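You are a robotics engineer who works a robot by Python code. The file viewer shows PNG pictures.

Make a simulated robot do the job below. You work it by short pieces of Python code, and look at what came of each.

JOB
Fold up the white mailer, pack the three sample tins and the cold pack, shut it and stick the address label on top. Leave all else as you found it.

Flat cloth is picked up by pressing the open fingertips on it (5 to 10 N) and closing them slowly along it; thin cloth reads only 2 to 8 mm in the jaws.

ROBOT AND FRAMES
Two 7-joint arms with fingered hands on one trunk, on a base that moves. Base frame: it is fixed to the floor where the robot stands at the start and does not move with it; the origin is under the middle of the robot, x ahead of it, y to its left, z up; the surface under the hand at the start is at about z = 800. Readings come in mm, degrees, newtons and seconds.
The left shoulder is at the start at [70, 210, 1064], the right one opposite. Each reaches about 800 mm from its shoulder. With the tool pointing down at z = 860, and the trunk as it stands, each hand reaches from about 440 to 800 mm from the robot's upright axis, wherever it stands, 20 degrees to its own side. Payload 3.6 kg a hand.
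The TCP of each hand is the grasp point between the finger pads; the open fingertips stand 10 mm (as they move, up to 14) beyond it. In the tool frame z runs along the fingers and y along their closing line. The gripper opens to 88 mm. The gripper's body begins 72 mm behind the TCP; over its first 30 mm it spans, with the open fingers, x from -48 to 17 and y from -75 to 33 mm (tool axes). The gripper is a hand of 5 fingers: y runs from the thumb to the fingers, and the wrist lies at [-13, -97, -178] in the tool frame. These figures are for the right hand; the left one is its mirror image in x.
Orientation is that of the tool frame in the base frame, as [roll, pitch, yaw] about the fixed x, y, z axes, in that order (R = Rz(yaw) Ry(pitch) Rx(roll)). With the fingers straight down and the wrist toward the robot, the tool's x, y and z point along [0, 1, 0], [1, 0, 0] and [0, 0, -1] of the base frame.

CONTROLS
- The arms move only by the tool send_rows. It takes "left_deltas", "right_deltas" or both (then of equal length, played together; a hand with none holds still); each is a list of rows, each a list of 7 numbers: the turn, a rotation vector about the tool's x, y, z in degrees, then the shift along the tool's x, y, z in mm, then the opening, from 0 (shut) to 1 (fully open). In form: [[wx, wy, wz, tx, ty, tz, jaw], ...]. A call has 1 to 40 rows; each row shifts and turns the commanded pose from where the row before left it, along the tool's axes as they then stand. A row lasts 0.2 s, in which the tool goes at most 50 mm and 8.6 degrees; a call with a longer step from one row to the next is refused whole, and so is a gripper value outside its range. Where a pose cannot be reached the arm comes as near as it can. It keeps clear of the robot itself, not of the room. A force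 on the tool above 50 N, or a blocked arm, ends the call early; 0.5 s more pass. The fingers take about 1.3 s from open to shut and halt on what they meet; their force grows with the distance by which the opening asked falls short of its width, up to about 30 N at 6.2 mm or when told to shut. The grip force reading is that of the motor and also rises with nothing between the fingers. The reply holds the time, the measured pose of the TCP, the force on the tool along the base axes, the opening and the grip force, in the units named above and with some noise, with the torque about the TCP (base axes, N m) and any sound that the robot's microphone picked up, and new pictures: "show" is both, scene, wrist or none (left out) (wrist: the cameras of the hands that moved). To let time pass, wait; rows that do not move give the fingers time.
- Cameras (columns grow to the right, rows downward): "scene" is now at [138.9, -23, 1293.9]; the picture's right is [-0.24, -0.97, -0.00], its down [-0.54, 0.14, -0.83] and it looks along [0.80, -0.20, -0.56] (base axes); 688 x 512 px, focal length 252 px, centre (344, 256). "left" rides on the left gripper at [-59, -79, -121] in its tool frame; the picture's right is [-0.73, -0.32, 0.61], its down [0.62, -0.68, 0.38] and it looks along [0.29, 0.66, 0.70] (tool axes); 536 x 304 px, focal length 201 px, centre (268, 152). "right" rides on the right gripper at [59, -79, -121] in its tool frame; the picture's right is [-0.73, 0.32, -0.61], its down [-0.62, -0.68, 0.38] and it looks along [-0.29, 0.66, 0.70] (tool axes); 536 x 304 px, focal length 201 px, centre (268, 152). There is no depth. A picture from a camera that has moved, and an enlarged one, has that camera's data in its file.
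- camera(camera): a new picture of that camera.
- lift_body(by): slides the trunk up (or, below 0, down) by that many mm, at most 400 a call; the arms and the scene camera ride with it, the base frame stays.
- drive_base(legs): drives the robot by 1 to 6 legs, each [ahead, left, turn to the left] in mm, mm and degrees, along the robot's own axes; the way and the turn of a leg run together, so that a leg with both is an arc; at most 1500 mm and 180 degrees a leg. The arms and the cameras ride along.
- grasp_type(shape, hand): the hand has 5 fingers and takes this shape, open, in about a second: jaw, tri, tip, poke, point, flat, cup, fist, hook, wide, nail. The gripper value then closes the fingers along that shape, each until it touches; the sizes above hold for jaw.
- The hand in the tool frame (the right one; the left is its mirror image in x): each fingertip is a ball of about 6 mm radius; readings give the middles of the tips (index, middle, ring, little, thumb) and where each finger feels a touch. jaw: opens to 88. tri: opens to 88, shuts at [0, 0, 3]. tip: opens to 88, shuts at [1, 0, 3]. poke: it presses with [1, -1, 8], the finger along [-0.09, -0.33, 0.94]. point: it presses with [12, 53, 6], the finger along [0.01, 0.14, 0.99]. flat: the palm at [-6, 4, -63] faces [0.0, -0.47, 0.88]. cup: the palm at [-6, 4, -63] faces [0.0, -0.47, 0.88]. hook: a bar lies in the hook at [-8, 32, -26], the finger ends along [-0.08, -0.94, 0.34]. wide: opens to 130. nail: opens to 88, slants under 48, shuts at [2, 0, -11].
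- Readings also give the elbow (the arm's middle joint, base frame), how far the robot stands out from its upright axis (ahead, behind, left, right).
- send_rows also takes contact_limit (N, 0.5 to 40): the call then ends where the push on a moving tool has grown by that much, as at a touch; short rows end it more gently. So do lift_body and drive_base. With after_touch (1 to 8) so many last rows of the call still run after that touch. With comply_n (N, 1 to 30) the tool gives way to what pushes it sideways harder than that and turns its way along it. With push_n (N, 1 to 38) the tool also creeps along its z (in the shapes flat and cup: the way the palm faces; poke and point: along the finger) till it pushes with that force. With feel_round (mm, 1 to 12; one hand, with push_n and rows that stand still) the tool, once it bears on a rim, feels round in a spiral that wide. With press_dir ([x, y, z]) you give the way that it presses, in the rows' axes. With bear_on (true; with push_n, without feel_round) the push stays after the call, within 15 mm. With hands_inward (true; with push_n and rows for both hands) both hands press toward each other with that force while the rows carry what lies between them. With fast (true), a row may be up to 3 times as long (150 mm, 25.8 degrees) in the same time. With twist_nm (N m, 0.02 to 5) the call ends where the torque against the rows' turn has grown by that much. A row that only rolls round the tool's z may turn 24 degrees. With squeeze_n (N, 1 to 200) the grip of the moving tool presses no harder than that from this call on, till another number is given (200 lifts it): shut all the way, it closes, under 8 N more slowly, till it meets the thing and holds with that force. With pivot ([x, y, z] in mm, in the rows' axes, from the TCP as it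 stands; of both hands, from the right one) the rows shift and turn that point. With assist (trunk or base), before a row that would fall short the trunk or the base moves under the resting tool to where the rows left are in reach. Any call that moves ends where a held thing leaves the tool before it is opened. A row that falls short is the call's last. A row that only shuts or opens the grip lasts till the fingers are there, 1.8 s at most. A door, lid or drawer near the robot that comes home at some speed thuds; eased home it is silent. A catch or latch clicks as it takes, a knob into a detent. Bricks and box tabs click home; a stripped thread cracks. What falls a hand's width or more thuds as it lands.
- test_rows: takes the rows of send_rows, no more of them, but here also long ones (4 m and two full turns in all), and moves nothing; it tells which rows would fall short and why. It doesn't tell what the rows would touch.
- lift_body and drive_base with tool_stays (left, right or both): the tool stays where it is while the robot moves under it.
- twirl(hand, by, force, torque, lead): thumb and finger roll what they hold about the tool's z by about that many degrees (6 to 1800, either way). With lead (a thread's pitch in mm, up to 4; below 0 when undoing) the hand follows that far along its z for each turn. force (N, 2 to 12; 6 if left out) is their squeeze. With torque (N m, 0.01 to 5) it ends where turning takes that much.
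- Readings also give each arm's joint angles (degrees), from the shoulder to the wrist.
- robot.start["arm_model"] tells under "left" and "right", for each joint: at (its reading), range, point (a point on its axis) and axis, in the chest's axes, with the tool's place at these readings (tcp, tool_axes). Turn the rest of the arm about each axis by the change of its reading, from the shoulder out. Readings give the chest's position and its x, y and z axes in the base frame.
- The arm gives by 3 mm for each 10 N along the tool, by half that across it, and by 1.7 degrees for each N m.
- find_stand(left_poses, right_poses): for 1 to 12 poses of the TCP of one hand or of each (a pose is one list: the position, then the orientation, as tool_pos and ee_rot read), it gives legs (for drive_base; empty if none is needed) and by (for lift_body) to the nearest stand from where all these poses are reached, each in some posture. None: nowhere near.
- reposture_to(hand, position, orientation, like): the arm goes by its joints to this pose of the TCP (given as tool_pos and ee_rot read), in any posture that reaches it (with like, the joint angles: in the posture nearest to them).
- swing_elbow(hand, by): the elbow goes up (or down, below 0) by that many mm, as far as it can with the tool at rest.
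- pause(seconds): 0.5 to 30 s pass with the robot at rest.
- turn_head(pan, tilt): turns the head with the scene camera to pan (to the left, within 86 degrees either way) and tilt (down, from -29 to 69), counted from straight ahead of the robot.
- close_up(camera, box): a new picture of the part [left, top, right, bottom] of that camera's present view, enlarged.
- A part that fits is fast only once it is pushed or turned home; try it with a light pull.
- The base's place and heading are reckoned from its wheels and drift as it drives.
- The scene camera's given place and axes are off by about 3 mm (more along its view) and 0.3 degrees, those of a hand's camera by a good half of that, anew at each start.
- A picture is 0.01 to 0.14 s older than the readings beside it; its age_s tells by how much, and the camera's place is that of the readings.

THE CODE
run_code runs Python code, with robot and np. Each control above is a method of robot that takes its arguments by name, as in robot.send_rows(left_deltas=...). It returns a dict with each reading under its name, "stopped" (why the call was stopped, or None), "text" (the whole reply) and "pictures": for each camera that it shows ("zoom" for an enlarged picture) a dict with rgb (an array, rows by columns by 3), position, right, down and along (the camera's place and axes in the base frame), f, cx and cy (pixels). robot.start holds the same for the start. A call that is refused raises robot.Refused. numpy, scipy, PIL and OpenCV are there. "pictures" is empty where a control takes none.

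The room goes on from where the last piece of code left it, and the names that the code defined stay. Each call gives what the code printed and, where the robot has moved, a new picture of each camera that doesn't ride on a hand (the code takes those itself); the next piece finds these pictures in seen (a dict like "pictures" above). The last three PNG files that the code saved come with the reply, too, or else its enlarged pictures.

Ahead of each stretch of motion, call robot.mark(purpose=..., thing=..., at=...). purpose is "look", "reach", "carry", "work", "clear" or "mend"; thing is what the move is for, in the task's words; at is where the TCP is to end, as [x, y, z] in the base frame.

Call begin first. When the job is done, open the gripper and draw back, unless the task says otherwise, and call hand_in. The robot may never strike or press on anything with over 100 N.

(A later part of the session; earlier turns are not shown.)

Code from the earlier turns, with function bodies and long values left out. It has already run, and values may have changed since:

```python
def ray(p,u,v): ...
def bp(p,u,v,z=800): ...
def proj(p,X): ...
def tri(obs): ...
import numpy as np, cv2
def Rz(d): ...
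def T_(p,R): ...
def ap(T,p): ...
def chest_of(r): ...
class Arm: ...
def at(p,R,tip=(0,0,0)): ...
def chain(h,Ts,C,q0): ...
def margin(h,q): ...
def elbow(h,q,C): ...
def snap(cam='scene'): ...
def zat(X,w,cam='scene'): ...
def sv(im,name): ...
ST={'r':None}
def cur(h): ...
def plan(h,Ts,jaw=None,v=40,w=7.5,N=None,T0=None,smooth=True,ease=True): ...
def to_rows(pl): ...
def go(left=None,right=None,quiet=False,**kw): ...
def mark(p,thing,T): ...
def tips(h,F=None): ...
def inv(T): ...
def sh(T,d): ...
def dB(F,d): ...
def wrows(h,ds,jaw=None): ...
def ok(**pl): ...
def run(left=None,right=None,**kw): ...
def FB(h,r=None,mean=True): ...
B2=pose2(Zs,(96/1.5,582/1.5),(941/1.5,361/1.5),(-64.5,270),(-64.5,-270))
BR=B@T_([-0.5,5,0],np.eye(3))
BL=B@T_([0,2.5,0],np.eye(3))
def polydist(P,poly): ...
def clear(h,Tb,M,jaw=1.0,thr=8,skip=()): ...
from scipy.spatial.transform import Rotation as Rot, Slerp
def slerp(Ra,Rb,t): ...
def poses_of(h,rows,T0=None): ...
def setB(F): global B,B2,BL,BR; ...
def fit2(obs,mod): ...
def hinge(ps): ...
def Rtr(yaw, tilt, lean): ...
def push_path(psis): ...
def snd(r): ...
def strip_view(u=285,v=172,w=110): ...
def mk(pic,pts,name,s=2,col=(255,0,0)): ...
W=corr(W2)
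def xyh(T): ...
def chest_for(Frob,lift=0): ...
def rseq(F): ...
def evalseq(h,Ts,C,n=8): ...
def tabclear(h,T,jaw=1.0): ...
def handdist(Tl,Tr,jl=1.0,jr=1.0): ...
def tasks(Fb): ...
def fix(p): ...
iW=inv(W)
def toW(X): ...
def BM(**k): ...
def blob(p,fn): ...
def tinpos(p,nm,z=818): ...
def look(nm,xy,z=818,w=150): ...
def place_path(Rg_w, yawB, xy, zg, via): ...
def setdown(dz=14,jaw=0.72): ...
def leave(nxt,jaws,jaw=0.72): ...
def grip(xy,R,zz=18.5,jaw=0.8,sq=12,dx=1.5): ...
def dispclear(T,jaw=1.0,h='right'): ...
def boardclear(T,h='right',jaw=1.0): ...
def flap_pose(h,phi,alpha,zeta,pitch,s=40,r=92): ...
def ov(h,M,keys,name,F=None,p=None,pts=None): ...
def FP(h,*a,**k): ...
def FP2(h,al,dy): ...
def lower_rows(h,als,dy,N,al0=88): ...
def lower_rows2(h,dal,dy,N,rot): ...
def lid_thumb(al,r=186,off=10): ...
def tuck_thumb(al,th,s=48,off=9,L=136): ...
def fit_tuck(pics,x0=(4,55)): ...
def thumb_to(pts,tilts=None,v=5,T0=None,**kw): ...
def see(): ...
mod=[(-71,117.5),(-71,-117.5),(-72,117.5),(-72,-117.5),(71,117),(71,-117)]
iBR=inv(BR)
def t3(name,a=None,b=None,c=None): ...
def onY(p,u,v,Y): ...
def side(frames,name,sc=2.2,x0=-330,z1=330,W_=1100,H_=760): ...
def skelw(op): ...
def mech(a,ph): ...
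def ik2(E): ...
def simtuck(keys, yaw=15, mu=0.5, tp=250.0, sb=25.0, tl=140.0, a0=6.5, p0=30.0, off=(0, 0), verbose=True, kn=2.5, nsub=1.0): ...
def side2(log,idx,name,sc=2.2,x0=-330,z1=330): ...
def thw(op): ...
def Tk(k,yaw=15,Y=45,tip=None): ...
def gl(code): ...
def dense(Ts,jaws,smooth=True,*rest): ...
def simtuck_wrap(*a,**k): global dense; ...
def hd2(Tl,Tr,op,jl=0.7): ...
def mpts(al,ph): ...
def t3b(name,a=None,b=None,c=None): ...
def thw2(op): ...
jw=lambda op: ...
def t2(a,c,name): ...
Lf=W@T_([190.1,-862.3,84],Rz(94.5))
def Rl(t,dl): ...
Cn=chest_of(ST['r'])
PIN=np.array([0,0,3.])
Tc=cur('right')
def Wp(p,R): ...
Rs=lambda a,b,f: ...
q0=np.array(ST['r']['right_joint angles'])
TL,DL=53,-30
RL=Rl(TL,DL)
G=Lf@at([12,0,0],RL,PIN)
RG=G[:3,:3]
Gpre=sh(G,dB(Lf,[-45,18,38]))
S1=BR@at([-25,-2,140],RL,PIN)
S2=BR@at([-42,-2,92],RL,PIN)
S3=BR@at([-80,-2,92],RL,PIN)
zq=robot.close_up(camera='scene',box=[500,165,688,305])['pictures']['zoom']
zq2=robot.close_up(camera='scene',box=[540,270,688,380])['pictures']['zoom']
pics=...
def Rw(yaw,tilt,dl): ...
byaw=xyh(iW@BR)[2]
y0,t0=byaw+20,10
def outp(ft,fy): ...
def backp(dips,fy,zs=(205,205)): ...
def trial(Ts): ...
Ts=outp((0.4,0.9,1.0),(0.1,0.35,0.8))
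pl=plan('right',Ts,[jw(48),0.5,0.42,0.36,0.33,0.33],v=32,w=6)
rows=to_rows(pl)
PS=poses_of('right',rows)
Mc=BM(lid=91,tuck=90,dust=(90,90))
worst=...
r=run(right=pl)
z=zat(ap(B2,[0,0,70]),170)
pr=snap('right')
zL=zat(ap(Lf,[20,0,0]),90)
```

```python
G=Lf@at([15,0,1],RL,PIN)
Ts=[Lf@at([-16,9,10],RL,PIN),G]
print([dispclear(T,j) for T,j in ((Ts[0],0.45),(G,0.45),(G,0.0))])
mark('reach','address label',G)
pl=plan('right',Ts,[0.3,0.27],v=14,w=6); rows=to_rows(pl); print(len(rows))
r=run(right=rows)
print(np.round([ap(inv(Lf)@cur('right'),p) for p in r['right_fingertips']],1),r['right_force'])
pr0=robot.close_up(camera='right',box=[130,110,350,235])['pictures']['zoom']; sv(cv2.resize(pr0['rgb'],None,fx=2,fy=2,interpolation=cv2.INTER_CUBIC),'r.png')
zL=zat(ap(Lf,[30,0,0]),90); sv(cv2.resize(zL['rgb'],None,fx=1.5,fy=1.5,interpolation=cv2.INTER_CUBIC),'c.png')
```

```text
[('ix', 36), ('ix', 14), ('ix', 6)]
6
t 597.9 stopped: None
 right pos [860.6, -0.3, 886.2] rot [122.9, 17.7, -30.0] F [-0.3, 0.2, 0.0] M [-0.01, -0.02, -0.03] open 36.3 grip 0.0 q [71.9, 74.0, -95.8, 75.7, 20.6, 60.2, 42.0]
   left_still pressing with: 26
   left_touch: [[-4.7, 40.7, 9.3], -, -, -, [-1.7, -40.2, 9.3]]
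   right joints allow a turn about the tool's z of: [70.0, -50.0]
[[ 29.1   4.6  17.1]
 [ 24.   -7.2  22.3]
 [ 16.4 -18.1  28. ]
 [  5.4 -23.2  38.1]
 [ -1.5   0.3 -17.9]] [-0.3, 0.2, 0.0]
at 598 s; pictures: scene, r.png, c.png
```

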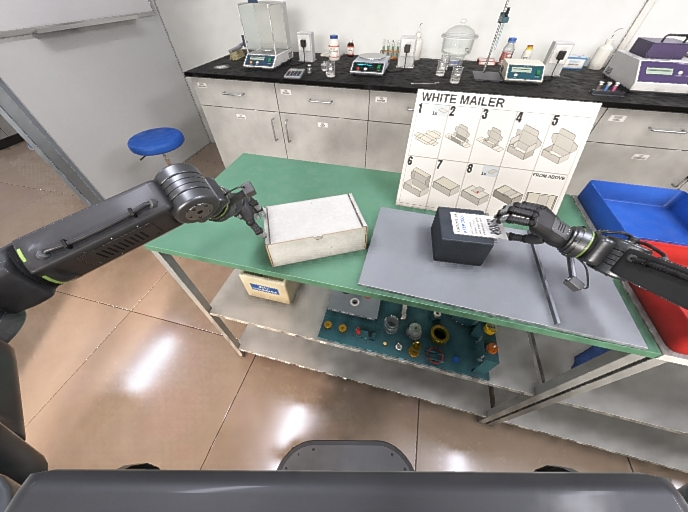

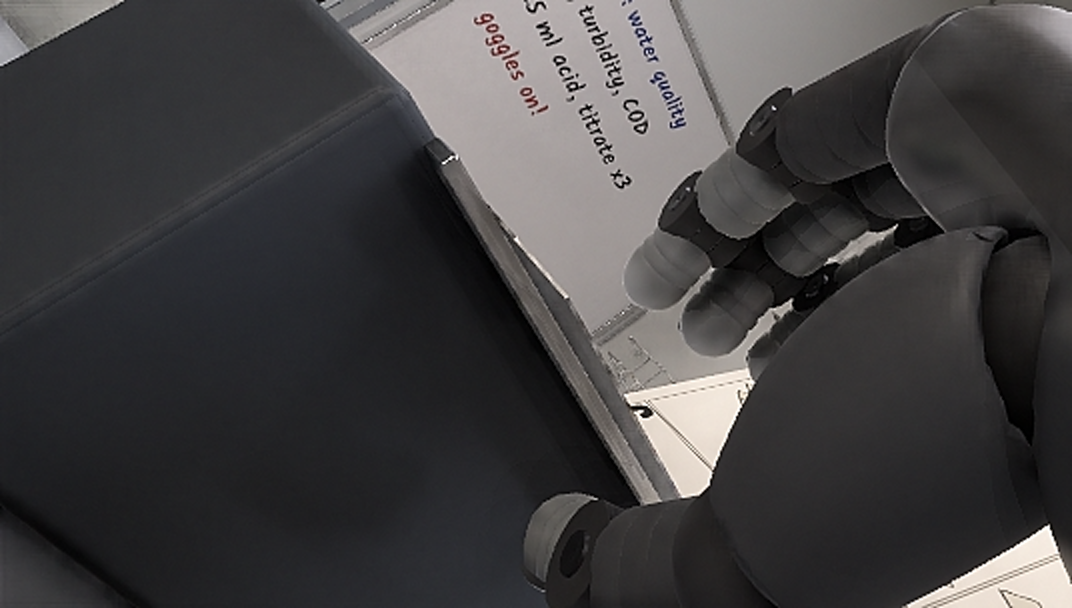

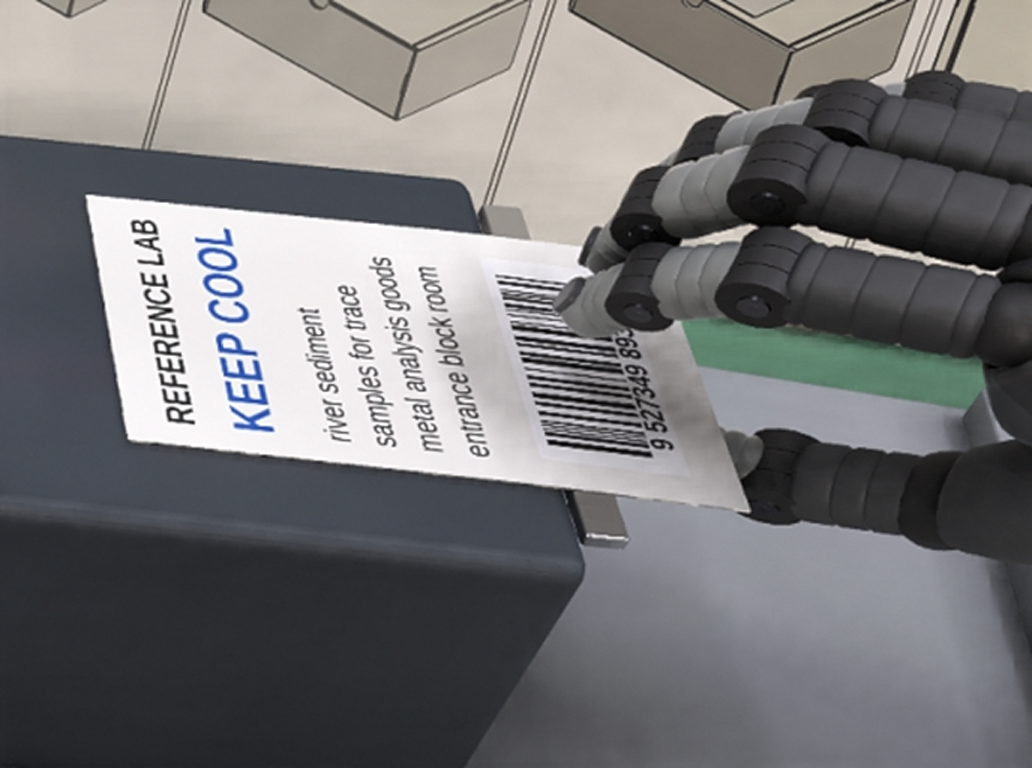

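```python
mark('reach','address label',cur('right'))
rows=wrows('right',[[0,0,2]],0.12)+[[0]*6+[0.0]]
r=go(right=rows,squeeze_n=8); snd(r)
print(np.round([ap(inv(Lf)@cur('right'),p) for p in r['right_fingertips']],1),r['right_force'],r.get('right_touch'))
pr0=robot.close_up(camera='right',box=[130,110,350,235])['pictures']['zoom']; sv(cv2.resize(pr0['rgb'],None,fx=2,fy=2,interpolation=cv2.INTER_CUBIC),'r.png')
zL=zat(ap(Lf,[30,0,0]),90); sv(cv2.resize(zL['rgb'],None,fx=1.5,fy=1.5,interpolation=cv2.INTER_CUBIC),'c.png')
```

```text
t 600.1 stopped: None
 right pos [862.0, -1.9, 889.0] rot [122.8, 17.8, -30.1] F [0.3, 0.4, 3.2] M [-0.05, 0.08, 0.02] open 0.0 grip 7.9 q [72.1, 74.3, -95.7, 76.0, 20.5, 60.1, 42.2]
   left_still pressing with: 26
   left_touch: [[-5.7, 41.3, 8.6], -, -, -, [-2.0, -39.9, 9.5]]
   right_touch: [[5.7, 1.2, 4.9], [-6.4, 0.2, 8.0], [-21.3, -6.1, 3.3], -, [-1.4, -3.8, -4.4]]
   right joints allow a turn about the tool's z of: [70.0, -50.0]
[[ 20.2   5.8   6.7]
 [ 12.9  -6.4   8.8]
 [  2.5 -16.9   9.3]
 [ -9.  -23.   20.9]
 [ 11.6   1.7   0.8]] [0.3, 0.4, 3.2] [[5.7, 1.2, 4.9], [-6.4, 0.2, 8.0], [-21.3, -6.1, 3.3], None, [-1.4, -3.8, -4.4]]
at 600 s; pictures: scene, r.png, c.png
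```

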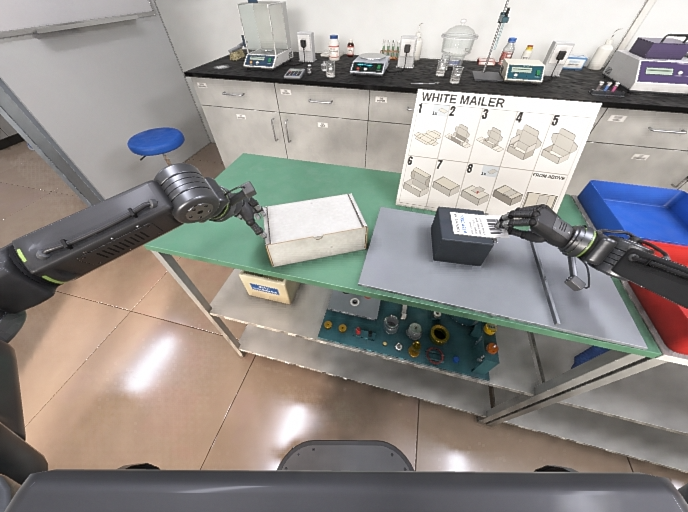

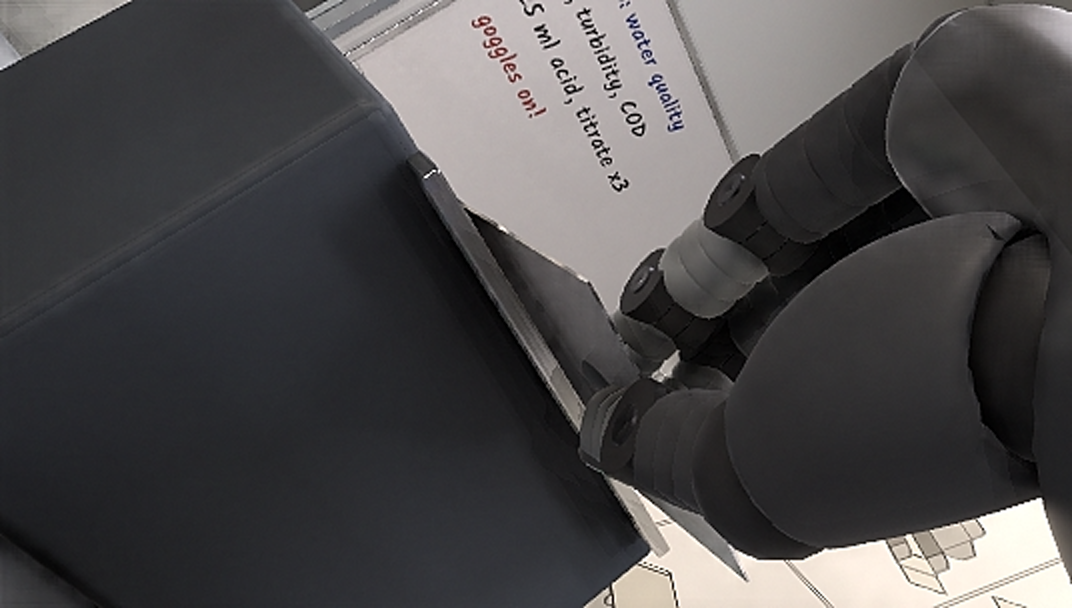

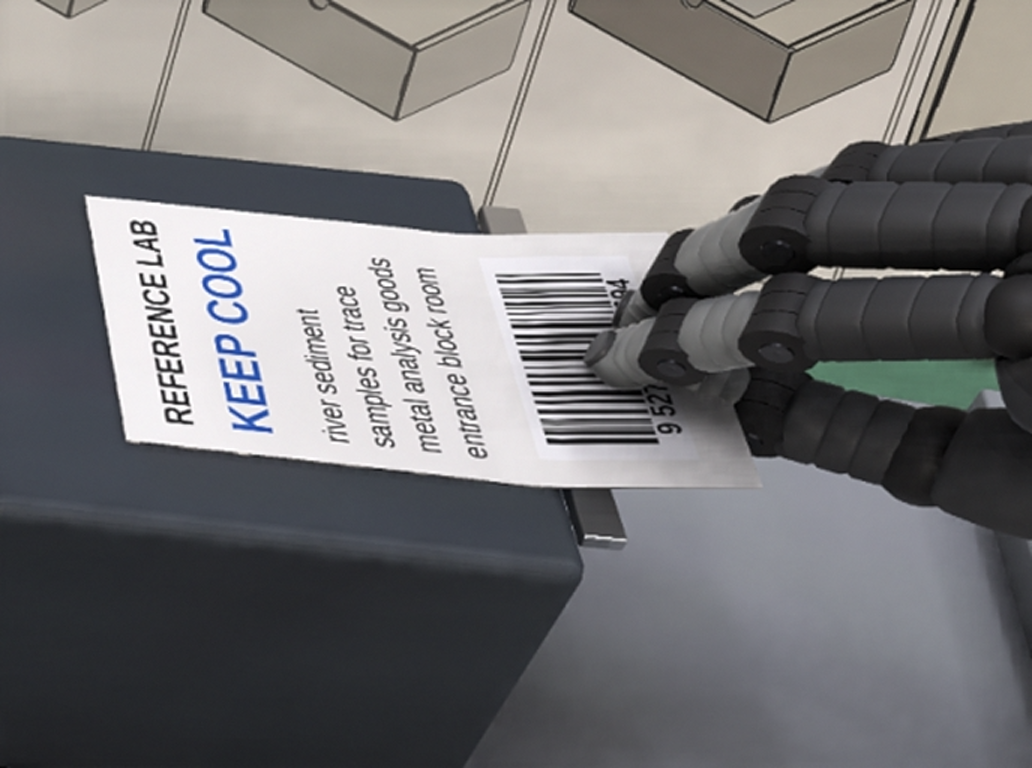

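```python
Tg=cur('right')
Ts=[sh(Tg,dB(Lf,d)) for d in ([2,0,14],[7,0,32],[14,0,52],[22,0,76])]
mark('carry','address label',Ts[-1])
r=run(right=plan('right',Ts,0.0,v=6),contact_limit=9); snd(r)
print(np.round([ap(inv(Lf)@cur('right'),p) for p in r['right_fingertips']],1),r['right_force'],r.get('right_touch'))
pr=snap('right'); sv(cv2.resize(pr['rgb'],None,fx=2,fy=2,interpolation=cv2.INTER_CUBIC),'r.png')
zL=zat(ap(Lf,[55,0,40]),100); sv(cv2.resize(zL['rgb'],None,fx=1.5,fy=1.5,interpolation=cv2.INTER_CUBIC),'c.png')
```

```text
t 603.9 stopped: None
 right pos [858.4, -23.1, 964.9] rot [122.8, 17.7, -30.1] F [0.5, 0.0, 0.2] M [0.02, -0.03, 0.0] open 0.0 grip 5.5 q [80.3, 77.9, -92.1, 85.2, 13.6, 51.3, 54.0]
   left_still pressing with: 26
   left_touch: [[-4.8, 41.9, 9.1], -, -, -, [-2.0, -41.2, 9.0]]
   right_touch: [[6.8, 0.3, 1.8], [-7.9, -3.8, 2.7], -, -, [-0.3, -1.7, 2.0]]
   right joints allow a turn about the tool's z of: [50.0, -50.0]
[[ 39.9   4.   81.6]
 [ 32.   -8.4  81.8]
 [ 22.9 -18.1  86. ]
 [ 12.4 -24.7  96.7]
 [ 31.6   0.3  76. ]] [0.5, 0.0, 0.2] [[6.8, 0.3, 1.8], [-7.9, -3.8, 2.7], None, None, [-0.3, -1.7, 2.0]]
at 604 s; pictures: scene, r.png, c.png
```

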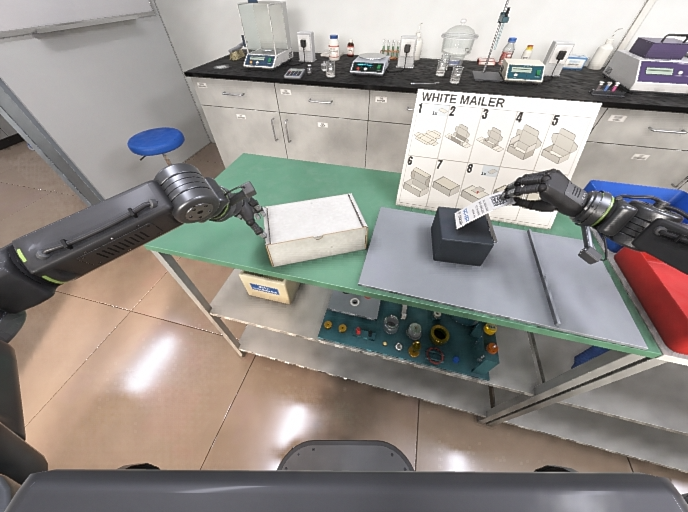

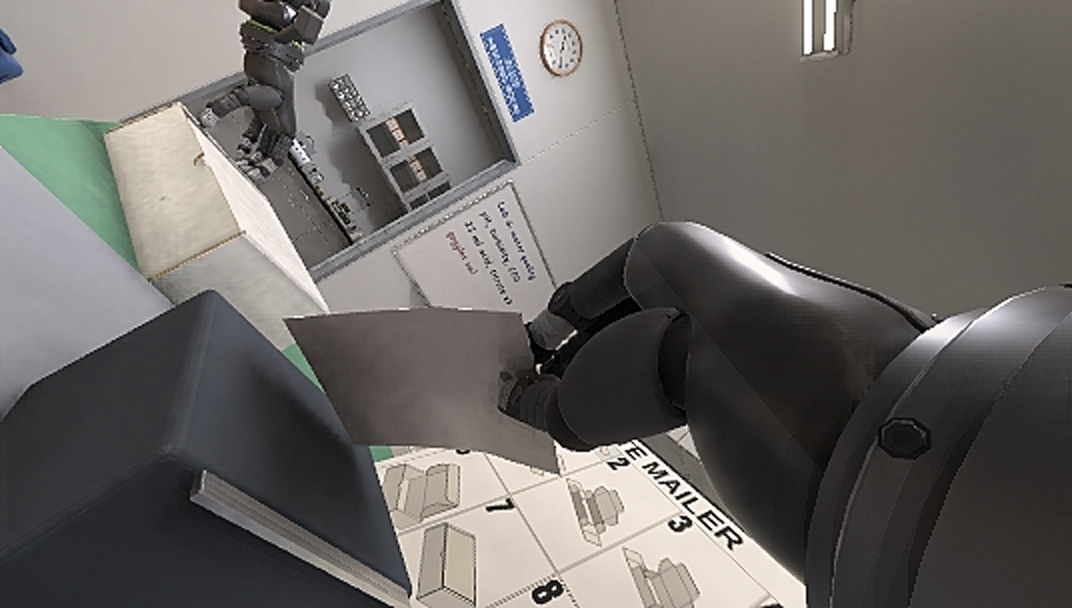

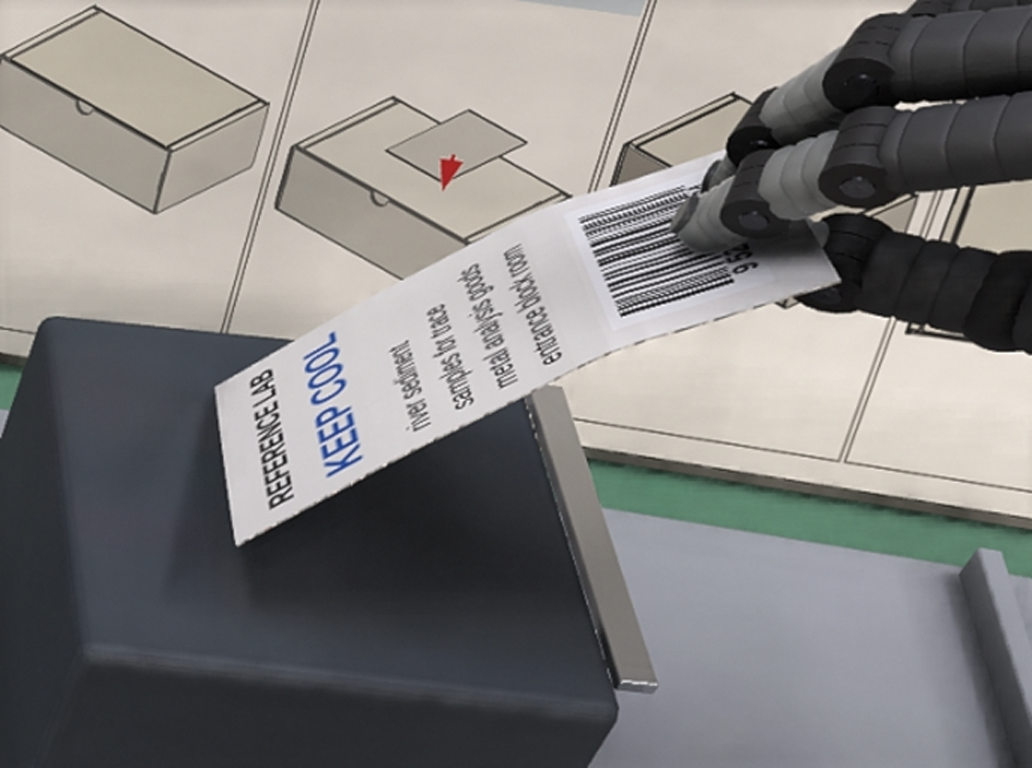

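```python
q=fix(zL); q['position']=list(np.array(q['position'])-4.8*np.array(q['right'])-1*np.array(q['down']))
Tg=cur('right'); iL=inv(Lf)
def t2(a,c,name):
    X,e=tri([(pr,a[0]/2,a[1]/2),(q,c[0]/1.5,c[1]/1.5)]); print(name,np.round(ap(iL,X),1),np.round(ap(inv(Tg),X),1),np.round(e,1)); return X
Ant=t2((285,319),(238,546),'near top'); Anf=t2((522,314),(840,283),'near free'); Aff=t2((560,474),(724,153),'far free'); Aft=t2((352,441),(214,387),'far top')
Amid=t2((430,307),(606,353),'near bend')
print(np.linalg.norm(Ant-Aft),np.linalg.norm(Anf-Aff),np.linalg.norm(Ant-Anf),np.linalg.norm(Aft-Aff))
# far top from the scene ray, 76 mm from near top
o,d=ray(q,214/1.5,387/1.5)
for s in np.arange(500,760,0.5):
    X=o+d/np.linalg.norm(d)*s
    if abs(np.linalg.norm(X-Ant)-76.2)<0.25: print(s,np.round(ap(iL,X),1),np.round(proj(pr,X)*2))
o,d=ray(pr,560/2,474/2)
for s in np.arange(100,260,0.5):
    X=o+d/np.linalg.norm(d)*s
    if abs(np.linalg.norm(X-Anf)-76.2)<0.25: print('ff',s,np.round(ap(iL,X),1),np.round(proj(q,X)*1.5))
print(np.round(ap(iL,ap(Tg,PIN)),1))
z=zat(ap(B2,[0,0,70]),150); sv(cv2.resize(z['rgb'],None,fx=2,fy=2,interpolation=cv2.INTER_CUBIC),'z.png')
zr_=robot.close_up(camera='right',box=[120,130,300,250])['pictures']['zoom']; sv(cv2.resize(zr_['rgb'],None,fx=2,fy=2,interpolation=cv2.INTER_CUBIC),'r.png')
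pl_=snap('left'); sv(cv2.resize(pl_['rgb'],None,fx=2,fy=2,interpolation=cv2.INTER_CUBIC),'l.png')
```

```text
near top [113.2  40.5  16.3] [85.  -4.  68.9] [0.2 0.2]
near free [27.4 35.4 90.1] [ 23.8   3.7 -26.2] [0.1 0.1]
far free [ 21.1 -38.9  72.3] [-37.5 -14.7  16. ] [1.4 1.4]
far top [105.6 -31.5   1.5] [ 24.2 -20.8 107.3] [1.2 1.2]
near bend [60.9 36.1 69.1] [44.3  6.9  7.5] [0.9 0.9]
73.89258620284551 76.60238251893026 113.39220558442464 110.39421174490225
536.5 [141.8  72.3  79.4] [361. 173.]
673.0 [104.9 -33.5   1.5] [357. 444.]
673.5 [104.7 -33.9   1.2] [357. 445.]
ff 179.0 [ 20.  -38.6  73.4] [738. 144.]
[35.9  0.1 79.4]
at 604 s; pictures: z.png, r.png, l.png
```

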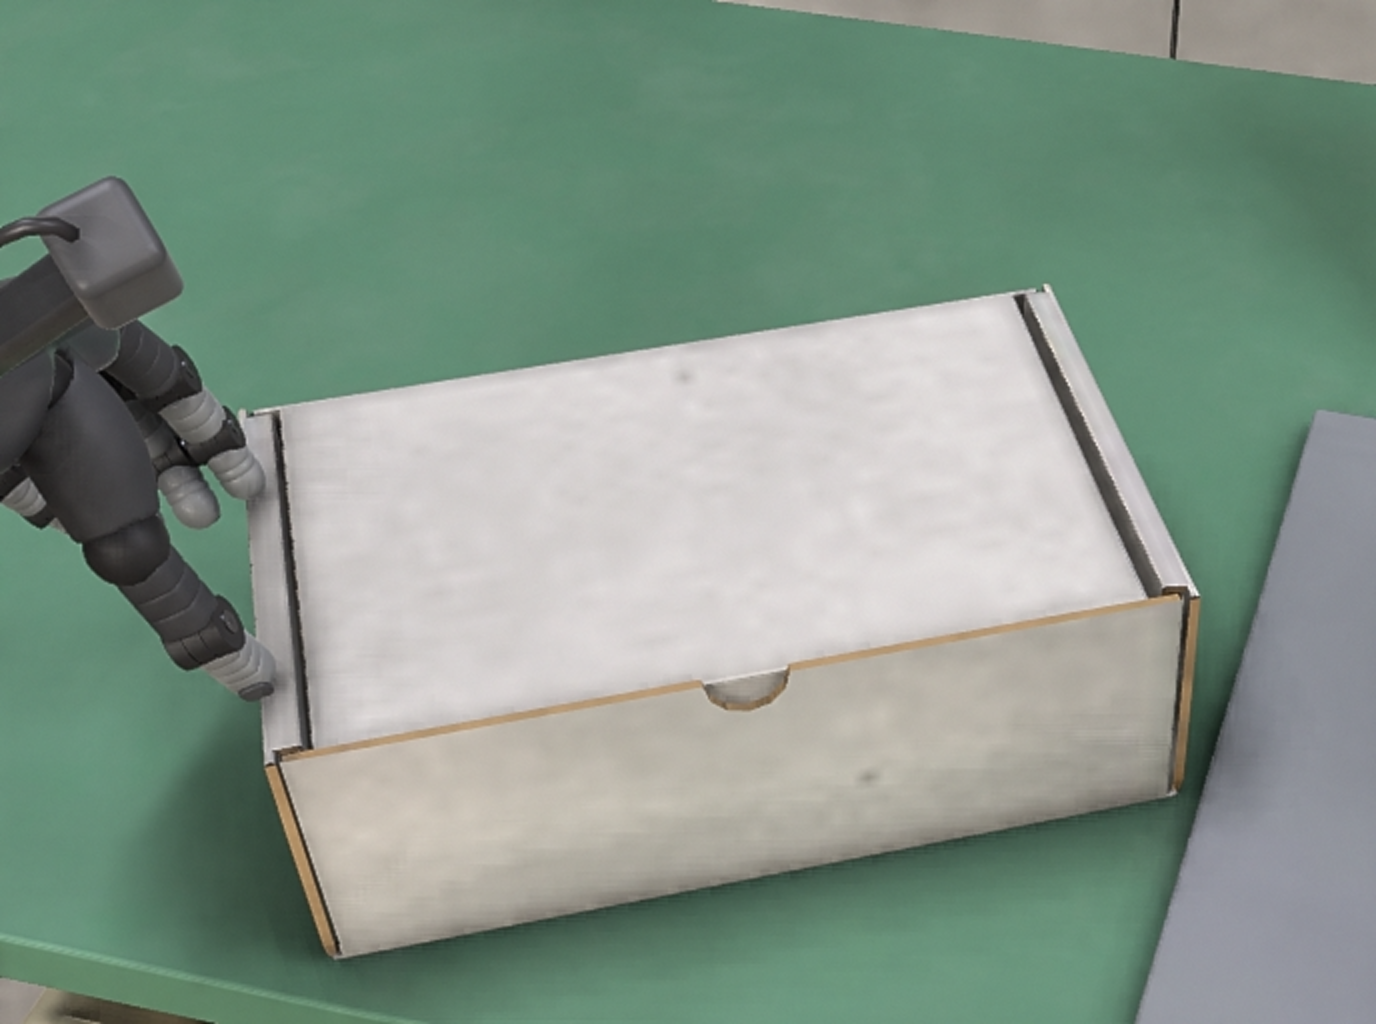

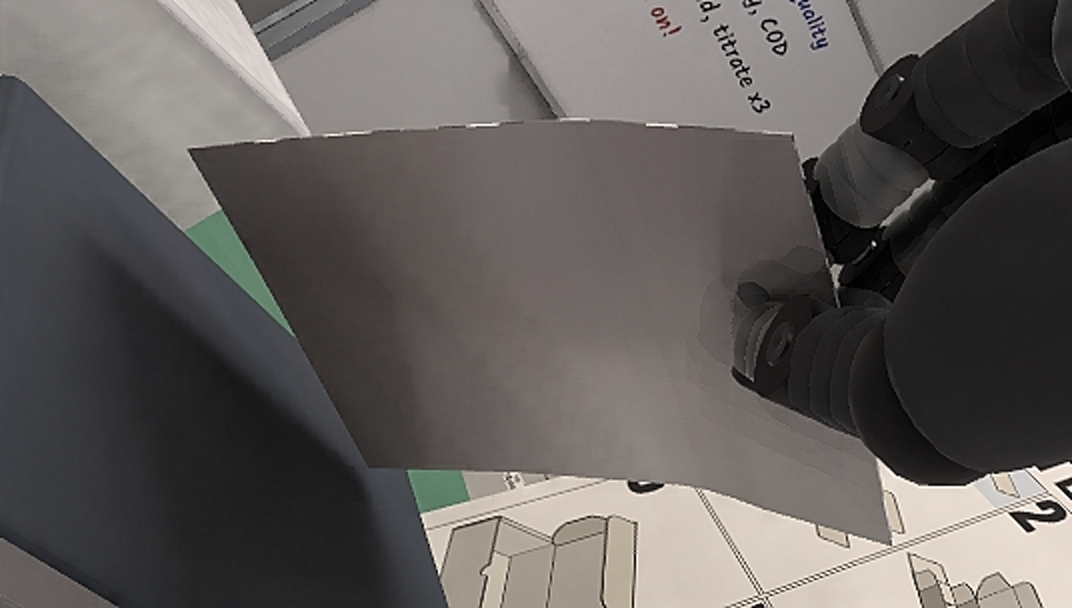

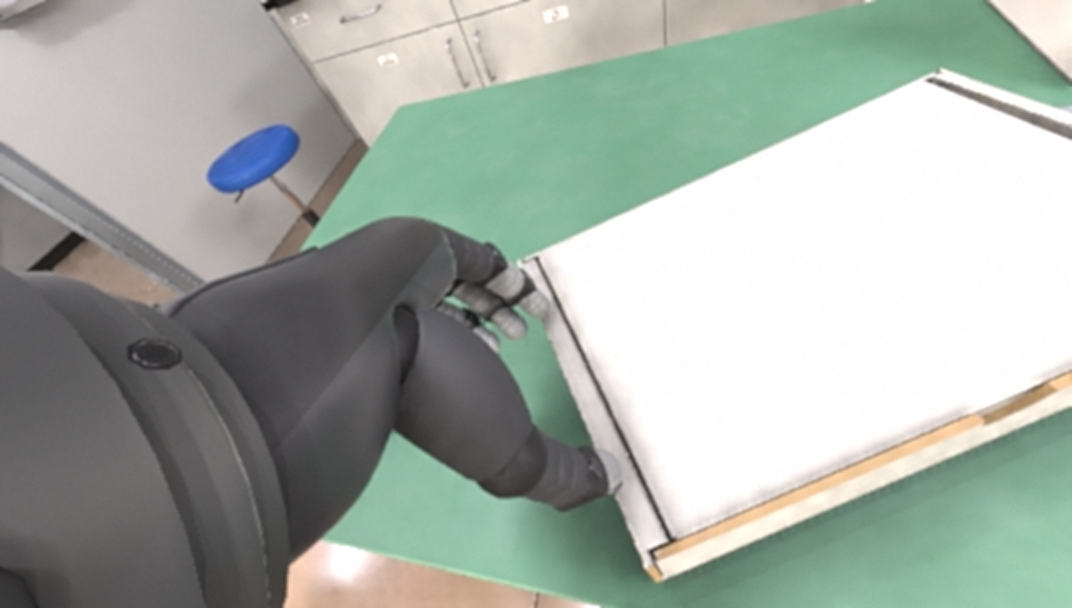

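```python
pts={'FLb':(335,958,800),'FRb':(1178,795,800),'FLt':(266,765,876),'FRt':(1199,598,876),'RLt':(240,411,876),'RRt':(1048,286,876)}
obs=[bp(z,u/2,v/2,zz) for u,v,zz in pts.values()]
Fn=fit2(obs,mod); print(xyh(inv(B2)@Fn)); setB(Fn); iBR=inv(BR)
print('left tips',tips('left',BL)[[0,4]])
for nm_,a,c in (('RL lid',(538,259),(279,412)),('FL wall',(657,551),(280,758)),('RR lid',(930,79),(1014,295)),('notchL',(975,417),(700,684))):
    X,e=tri([(pl_,a[0]/2,a[1]/2),(fix(z),c[0]/2,c[1]/2)]); print(nm_,np.round(ap(iBR,X),1),np.round(e,1),'left on z=75',np.round(ap(iBR,bp(pl_,a[0]/2,a[1]/2,874.5)),1),'scene',np.round(ap(iBR,bp(fix(z),c[0]/2,c[1]/2,874.5)),1))
X,e=tri([(zr_,778/2,345/2),(q,825/1.5,293/1.5)]); print('IP side',np.round(ap(inv(Tg),X),1),e)
print(ST['r']['right_fingertips'])
yl=(Anf-ap(Lf,[20.5,-38.7,73])); yl2=Ant-ap(Lf,[105,-33.5,1.5]); yl=yl/np.linalg.norm(yl)+yl2/np.linalg.norm(yl2); yl/=np.linalg.norm(yl)
xl=Amid-Anf; xl-=yl*(xl@yl); xl/=np.linalg.norm(xl); Rlab=np.stack([xl,yl,np.cross(xl,yl)],1)
Tlab=inv(Tg)@T_(Anf-38.1*yl,Rlab)   # origin: middle of the gripped edge
print(np.round(Tlab,2)); print('pinch in label frame',np.round(ap(inv(Tlab),PIN),1),'near top',np.round(ap(inv(Tg@Tlab),Ant),1),'far top',np.round(ap(inv(Tg@Tlab)@Lf,[105,-33.5,1.5]),1))
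print('tips',np.round([ap(inv(Tlab),p) for p in ST['r']['right_fingertips']],1))
```

```text
res [[-2.0, 0.6], [-1.2, -1.2], [0.3, 0.5], [0.8, -0.9], [1.3, 0.8], [0.9, 0.2]]
[ 1.4 -2.3  0.5]
left tips [[ 33.9 115.   81. ]
 [-41.1 117.1  81. ]]
RL lid [ 70.4 102.9  72.3] [1.6 1.6] left on z=75 [ 66.8 104.3  74.5] scene [ 68.9 101.4  74.5]
FL wall [-65.9 109.3  71.8] [0.1 0.1] left on z=75 [-66.2 109.2  74.5] scene [-68.8 109.   74.5]
RR lid [  70.5 -111.4   74.3] [0.4 0.4] left on z=75 [  69.7 -110.6   74.5] scene [  70.9 -111.6   74.5]
notchL [-65.7   7.1  70.8] [0.4 0.4] left on z=75 [-66.3  10.1  74.5] scene [-69.2   7.2  74.5]
IP side [  8.  -14.8 -14.8] [0.7447058375324057, 0.7447058375323009]
[[4.2, 4.2, 2.6], [-9.7, -0.4, 3.3], [-23.0, -2.6, -0.3], [-36.1, -0.3, -9.8], [-0.6, -5.3, 1.6]]
[[ 0.5  0.8 -0.2 -7.4]
 [ 0.1  0.2  1.  -5.2]
 [ 0.8 -0.5  0.1 -6.1]
 [ 0.   0.   0.   1. ]]
pinch in label frame [12.   2.4  3.7] near top [112.1  36.2 -17.2] far top [110.9 -39.8 -16.6]
tips [[ 14.2   7.    6.7]
 [  7.2  -5.8   5.7]
 [ -3.1 -15.3   6.6]
 [-17.8 -20.4  11.4]
 [ 10.1   1.4  -1.4]]
at 604 s; pictures: none, as the robot has not moved
```

```python
PP=32.; YC=-3.5; XF=60.; ZF=74.5
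def Tlabel(x,zz,p=PP,Y=None,yaw=0): return BR@T_([x,YC if Y is None else Y,zz],Rz(yaw)@Rot.from_euler('y',p,degrees=True).as_matrix())@inv(Tlab)
def edge_for(angs):
    a=np.radians(angs); return XF-38.1*np.cos(a).sum(),ZF+38.1*np.sin(a).sum()
arc=[(PP,PP+12,PP+14),(PP,PP,PP),(PP,PP-10,PP-15),(PP,PP-21,0.5),(PP,3,0)]
print([np.round(edge_for(a),1).tolist() for a in arc])
x0,z0=edge_for(arc[0]); Thov=Tlabel(x0,z0+14)
Tarc=[Tlabel(*edge_for(a)) for a in arc]; Tout=sh(Tarc[-1],dB(BR,[-40,0,2]))
Rh=Thov[:3,:3]
Ts=[sh(Tg,[0,0,22]+dB(Lf,[8,0,0])),Wp([170,-745,205],Rs(Tg[:3,:3],Rh,0.17)),Wp([140,-600,205],Rs(Tg[:3,:3],Rh,0.58)),sh(Thov,dB(BR,[-4,-45,20]))@T_([0,0,0],np.eye(3)),Thov]
Ts[3][:3,:3]=Rs(Tg[:3,:3],Rh,0.92)
plc=plan('right',Ts,0.0,v=26,w=5); rows=to_rows(plc); PS=poses_of('right',rows); print(len(rows))
q0=np.array(ST['r']['right_joint angles']); Cn=chest_of(ST['r']); ch=chain('right',PS+Tarc+[Tout],Cn,q0)
for T,c in list(zip(PS+Tarc+[Tout],ch))[::1]:
    low=min(ap(T@Tlab,[111.5,s,-17])[2] for s in (38,-38))-800
    print(np.round(ap(iBR,T[:3,3])),round(low),np.round(c[0]).astype(int),round(margin('right',c[0])),'elb',np.round(ap(iW,elbow('right',c[0],Cn))),'wr',np.round(ap(iW@T,[-13,-97,-178])),handdist(cur('left'),T,0.7,0.1),clear('right',iBR@T,Mc,0.0,10))
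print(ok(right=plan('right',Ts+Tarc+[Tout],0.0,v=40,w=7)))
```

```text
[[-26.2, 148.6], [-36.9, 135.1], [-44.1, 120.1], [-47.8, 102.3], [-48.5, 96.7]]
18
[-144. -379.  177.] 98 [ 78  78 -87  85  11  51  57] 30 elb [ -155. -1098.   242.] wr [  123. -1018.   195.] 457 []
[-138. -363.  194.] 114 [ 77  79 -83  91  10  43  59] 38 elb [ -160. -1101.   244.] wr [ 112. -998.  212.] 439 []
[-131. -340.  201.] 121 [ 77  79 -82  98  11  34  57] 46 elb [ -163. -1102.   245.] wr [  97. -970.  219.] 415 []
[-124. -316.  204.] 125 [ 76  79 -81 104  14  25  53] 40 elb [ -161. -1101.   244.] wr [  83. -941.  223.] 390 []
[-116. -291.  205.] 125 [ 72  78 -77 110  21  15  45] 34 elb [ -157. -1099.   238.] wr [  66. -910.  224.] 365 []
[-109. -267.  205.] 126 [ 58  75 -61 116  31   3  30] 28 elb [ -150. -1092.   216.] wr [  48. -877.  223.] 340 []
[-101. -243.  205.] 126 [ 43  67 -42 120  29 -11  25] 24 elb [ -142. -1074.   172.] wr [  31. -843.  223.] 313 []
[ -94. -218.  205.] 126 [ 38  58 -35 124  21 -23  25] 20 elb [ -130. -1047.   134.] wr [  14. -808.  222.] 285 []
[ -86. -194.  205.] 127 [ 37  49 -34 126  13 -34  24] 18 elb [ -119. -1014.   104.] wr [  -2. -773.  221.] 258 []
[ -79. -170.  205.] 127 [ 37  41 -36 127   5 -43  24] 17 elb [-109. -976.   80.] wr [ -17. -736.  220.] 231 []
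[ -70. -146.  204.] 128 [ 38  33 -38 127  -4 -50  23] 17 elb [-102. -936.   63.] wr [ -29. -699.  218.] 203 []
[ -59. -123.  202.] 126 [ 38  25 -41 124 -12 -56  22] 20 elb [ -99. -896.   50.] wr [ -39. -662.  214.] 174 []
[ -47. -101.  197.] 122 [ 37  16 -42 121 -21 -58  19] 23 elb [-108. -851.   33.] wr [ -46. -625.  208.] 145 []
[-35. -79. 191.] 117 [ 35   8 -42 116 -30 -59  17] 22 elb [-123. -808.   22.] wr [ -52. -587.  200.] 117 []
[-25. -57. 184.] 111 [ 35   1 -45 110 -39 -60  19] 21 elb [-132. -776.   21.] wr [ -59. -550.  191.] 90 []
[-18. -34. 177.] 104 [ 35  -4 -47 104 -48 -62  22] 19 elb [-141. -749.   22.] wr [ -67. -515.  182.] 62 []
[-16. -11. 166.] 94 [ 35  -8 -49  99 -54 -63  26] 15 elb [-151. -728.   23.] wr [ -79. -486.  170.] 37 []
[-16.   0. 161.] 89 [ 34 -10 -51  96 -58 -64  27] 13 elb [-155. -719.   24.] wr [ -85. -472.  163.] 26 []
[-16.   0. 147.] 75 [ 33  -9 -51  95 -59 -64  30] 14 elb [-158. -723.   20.] wr [ -85. -472.  149.] 32 []
[-27.   0. 133.] 62 [ 31  -8 -53  97 -61 -64  31] 15 elb [-166. -732.   12.] wr [ -95. -477.  136.] 37 []
[-34.   0. 118.] 47 [ 29  -7 -53  97 -63 -63  33] 16 elb [-174. -738.    4.] wr [-101. -480.  121.] 46 []
[-38.   0. 100.] 29 [ 27  -6 -54  97 -65 -62  35] 17 elb [-182. -744.   -2.] wr [-104. -482.  103.] 59 []
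[-39.   0.  95.] 23 [ 26  -6 -54  96 -66 -62  36] 17 elb [-183. -745.   -3.] wr [-105. -482.   98.] 64 ['front/th:9', 'lid/th:7', 'tuck/th:7']
[-79.   0.  97.] 25 [ 19  -6 -54 105 -69 -62  31] 17 elb [-218. -756.  -21.] wr [-140. -502.  100.] 73 []
True
at 604 s; pictures: scene
```

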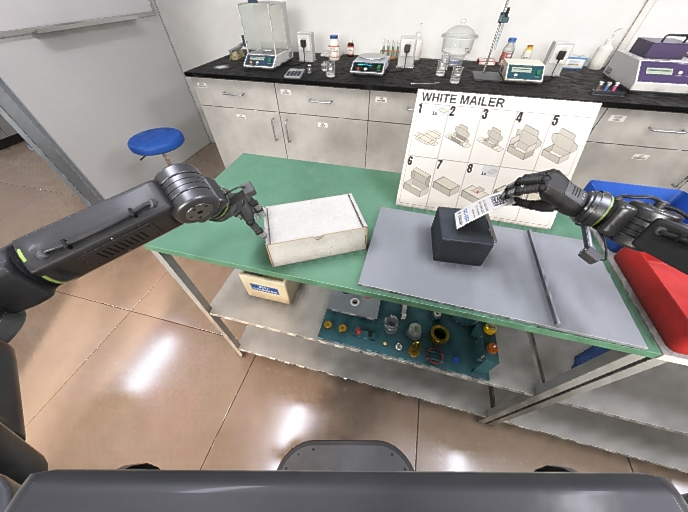

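```python
Thov=Tlabel(x0,z0+11); Ts[-1]=Thov; Ts[3][:3,3]=sh(Thov,dB(BR,[-4,-45,17]))[:3,3]
plc=plan('right',Ts,0.0,v=26,w=5); PS=poses_of('right',to_rows(plc))
print([hd2(cur('left'),T,10) for T in PS[-4:]])
mark('carry','address label',Tarc[-1])
r=run(right=plc); snd(r)
print(r.get('right_touch'),np.round(ap(iW,r['right_elbow'])),FB('right'),FB('left'))
def labpts(T): return [ap(T@Tlab,p) for p in ([0,38.1,0],[0,-38.1,0],[111.5,38.1,-17],[111.5,-38.1,-17])]
tgt=[ap(BR,[x,YC+s,ZF]) for x in (XF,XF-114.3) for s in (38.1,-38.1)]
def show3():
    z=zat(ap(B2,[0,0,95]),130); pr=snap('right'); pl_=snap('left')
    for p_,n_,s_ in ((fix(z),'z.png',1.5),(pr,'r.png',2),(pl_,'l.png',2)):
        im=cv2.resize(np.array(p_['rgb']),None,fx=s_,fy=s_,interpolation=cv2.INTER_CUBIC)
        for P_,c in ((labpts(cur('right')),(255,0,0)),(tgt,(0,0,255))):
            for q_ in proj(p_,np.array(P_)): cv2.circle(im,(int(round(q_[0]*s_)),int(round(q_[1]*s_))),2,c,-1)
        sv(im,n_)
    return z,pr,pl_
z,pr,pl_=show3()
```

```text
[(90, 'cam', 'palm'), (63, 'cam', 'palm'), (38, 'cam', 'palm'), (27, 'cam', 'palm')]
t 608.9 stopped: None
 right pos [861.3, -425.8, 956.5] rot [117.3, 29.1, -92.2] F [0.1, -0.4, -0.5] M [-0.02, 0.01, 0.0] open 0.0 grip 5.7 q [44.0, -2.6, -61.4, 96.3, -50.4, -74.4, 35.9]
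   left_still pressing with: 26
   left_touch: [[-6.3, 41.6, 9.1], -, -, -, [-2.6, -40.5, 9.8]]
   right_touch: [[5.7, -0.5, 3.7], [-8.1, -3.7, 2.4], -, -, [-0.9, -1.7, 1.5]]
   right joints allow a turn about the tool's z of: [30.0, -160.0]
[[5.7, -0.5, 3.7], [-8.1, -3.7, 2.4], None, None, [-0.9, -1.7, 1.5]] [-109. -746.   48.] [ 0.   0.4 -0.5] [-0.   6.  25.4]
at 609 s; pictures: scene, z.png, r.png, l.png
```

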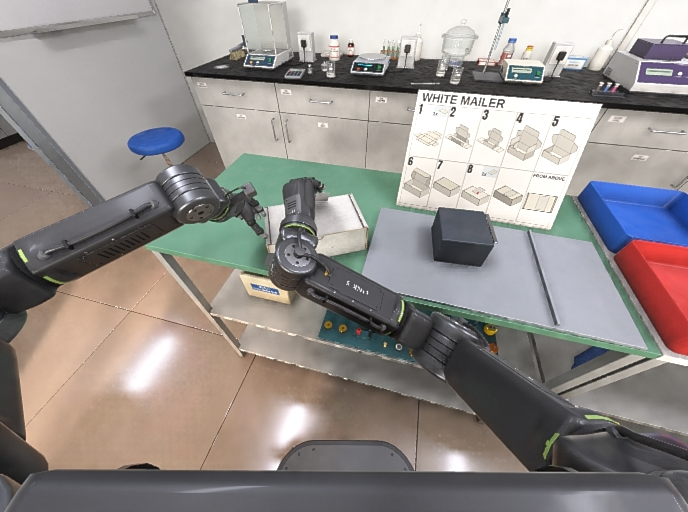

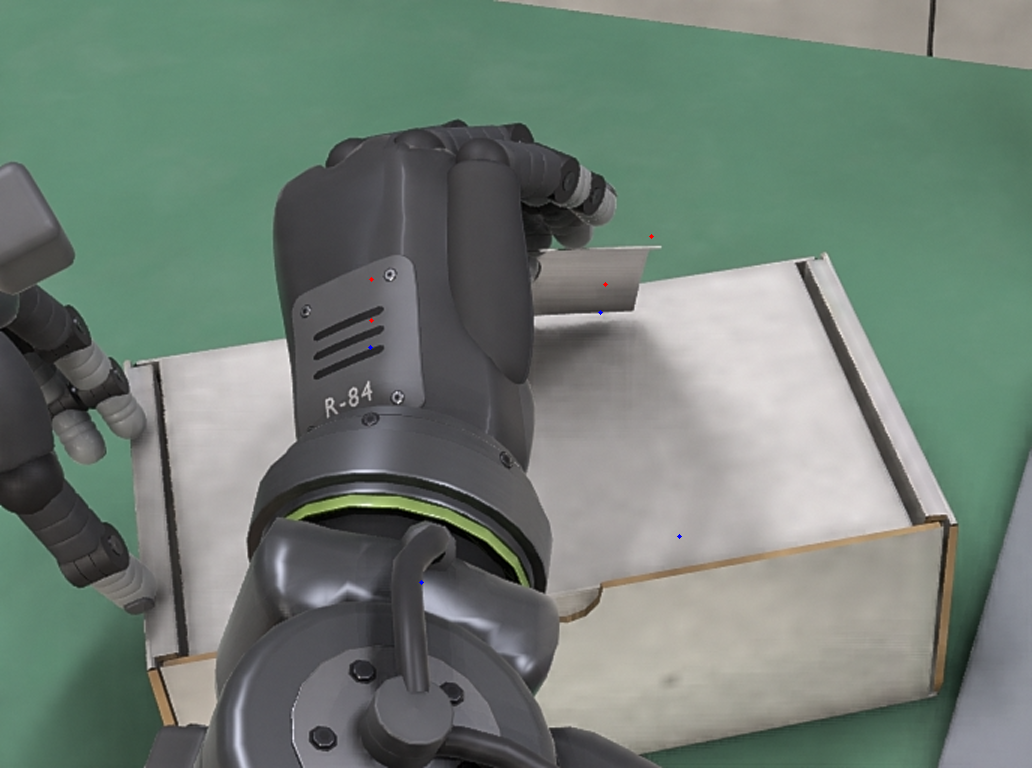

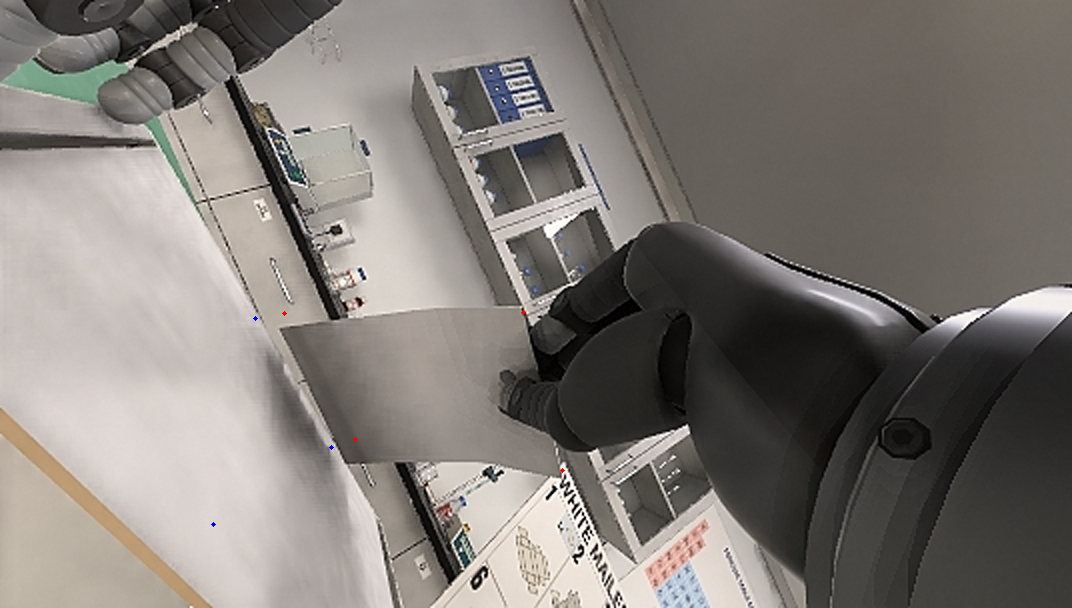

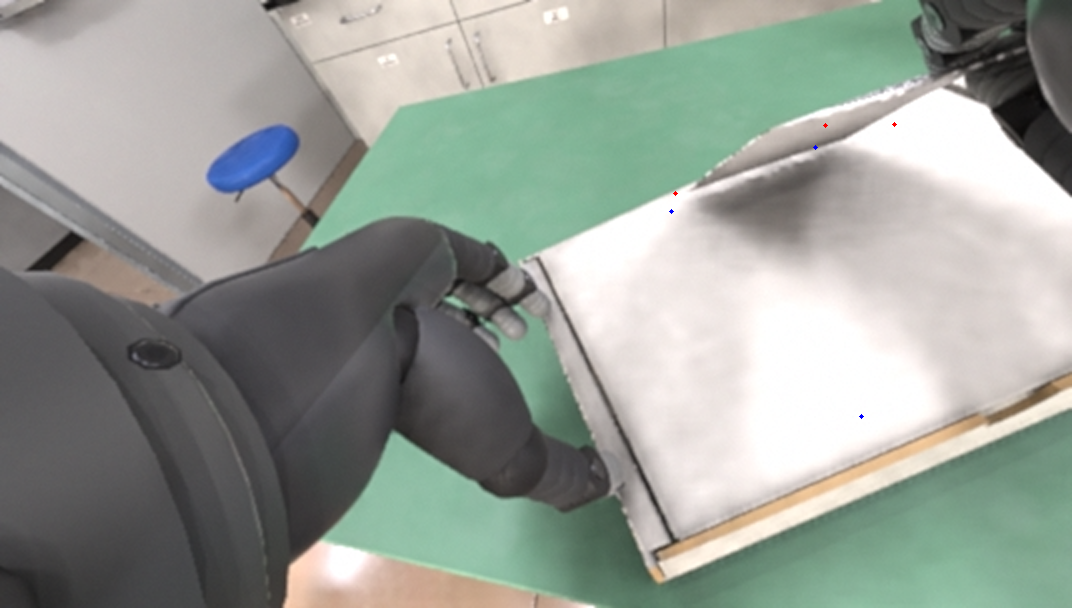

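```python
zl=robot.close_up(camera='left',box=[320,20,536,142])['pictures']['zoom']; sv(cv2.resize(zl['rgb'],None,fx=2,fy=2,interpolation=cv2.INTER_CUBIC),'l.png')
zr_=robot.close_up(camera='right',box=[115,135,305,250])['pictures']['zoom']; sv(cv2.resize(zr_['rgb'],None,fx=2,fy=2,interpolation=cv2.INTER_CUBIC),'r.png')
def t3c(name,a=None,b=None,c=None):
    o=[]
    if a: o.append((pr,a[0]/2,a[1]/2))
    if b: o.append((pl_,b[0]/2,b[1]/2))
    if c: o.append((fix(z),c[0]/1.5,c[1]/1.5))
    X,e=tri(o); print(name,np.round(ap(iBR,X),1),np.round(e,1)); return ap(iBR,X)
fl=t3c('far left',(280,328),(690,187))
fr=t3c('far right',(346,462),None,(633,309)); t3c('far right L',(346,462),(840,141)); t3c('far right 3',(346,462),(840,141),(633,309))
gr=t3c('grip right',(561,476),None,(662,247))
t3c('lid RL',(160,146),(538,259),(158,363))
t3c('bend left',(432,307),(775,128))
print(np.round([ap(iBR,p) for p in labpts(cur('right'))],1))
```

```text
far left [63.9 24.  80.4] [1.6 1.6]
far right [ 55.7 -51.5  77.2] [0.4 0.4]
far right L [ 53.7 -49.1  77.7] [0.4 0.4]
far right 3 [ 55.5 -51.1  76.8] [0.7 1.  0.6]
grip right [-27.7 -44.8 156.9] [0.9 0.9]
lid RL [ 68.  103.1  74.6] [0.7 1.1 1.7]
bend left [ 11.2  29.  137.9] [1.5 1.5]
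[[-26.   33.2 158.3]
 [-26.1 -43.  158.7]
 [ 59.7  32.7  84.9]
 [ 59.5 -43.5  85.3]]
at 609 s; pictures: l.png, r.png
```

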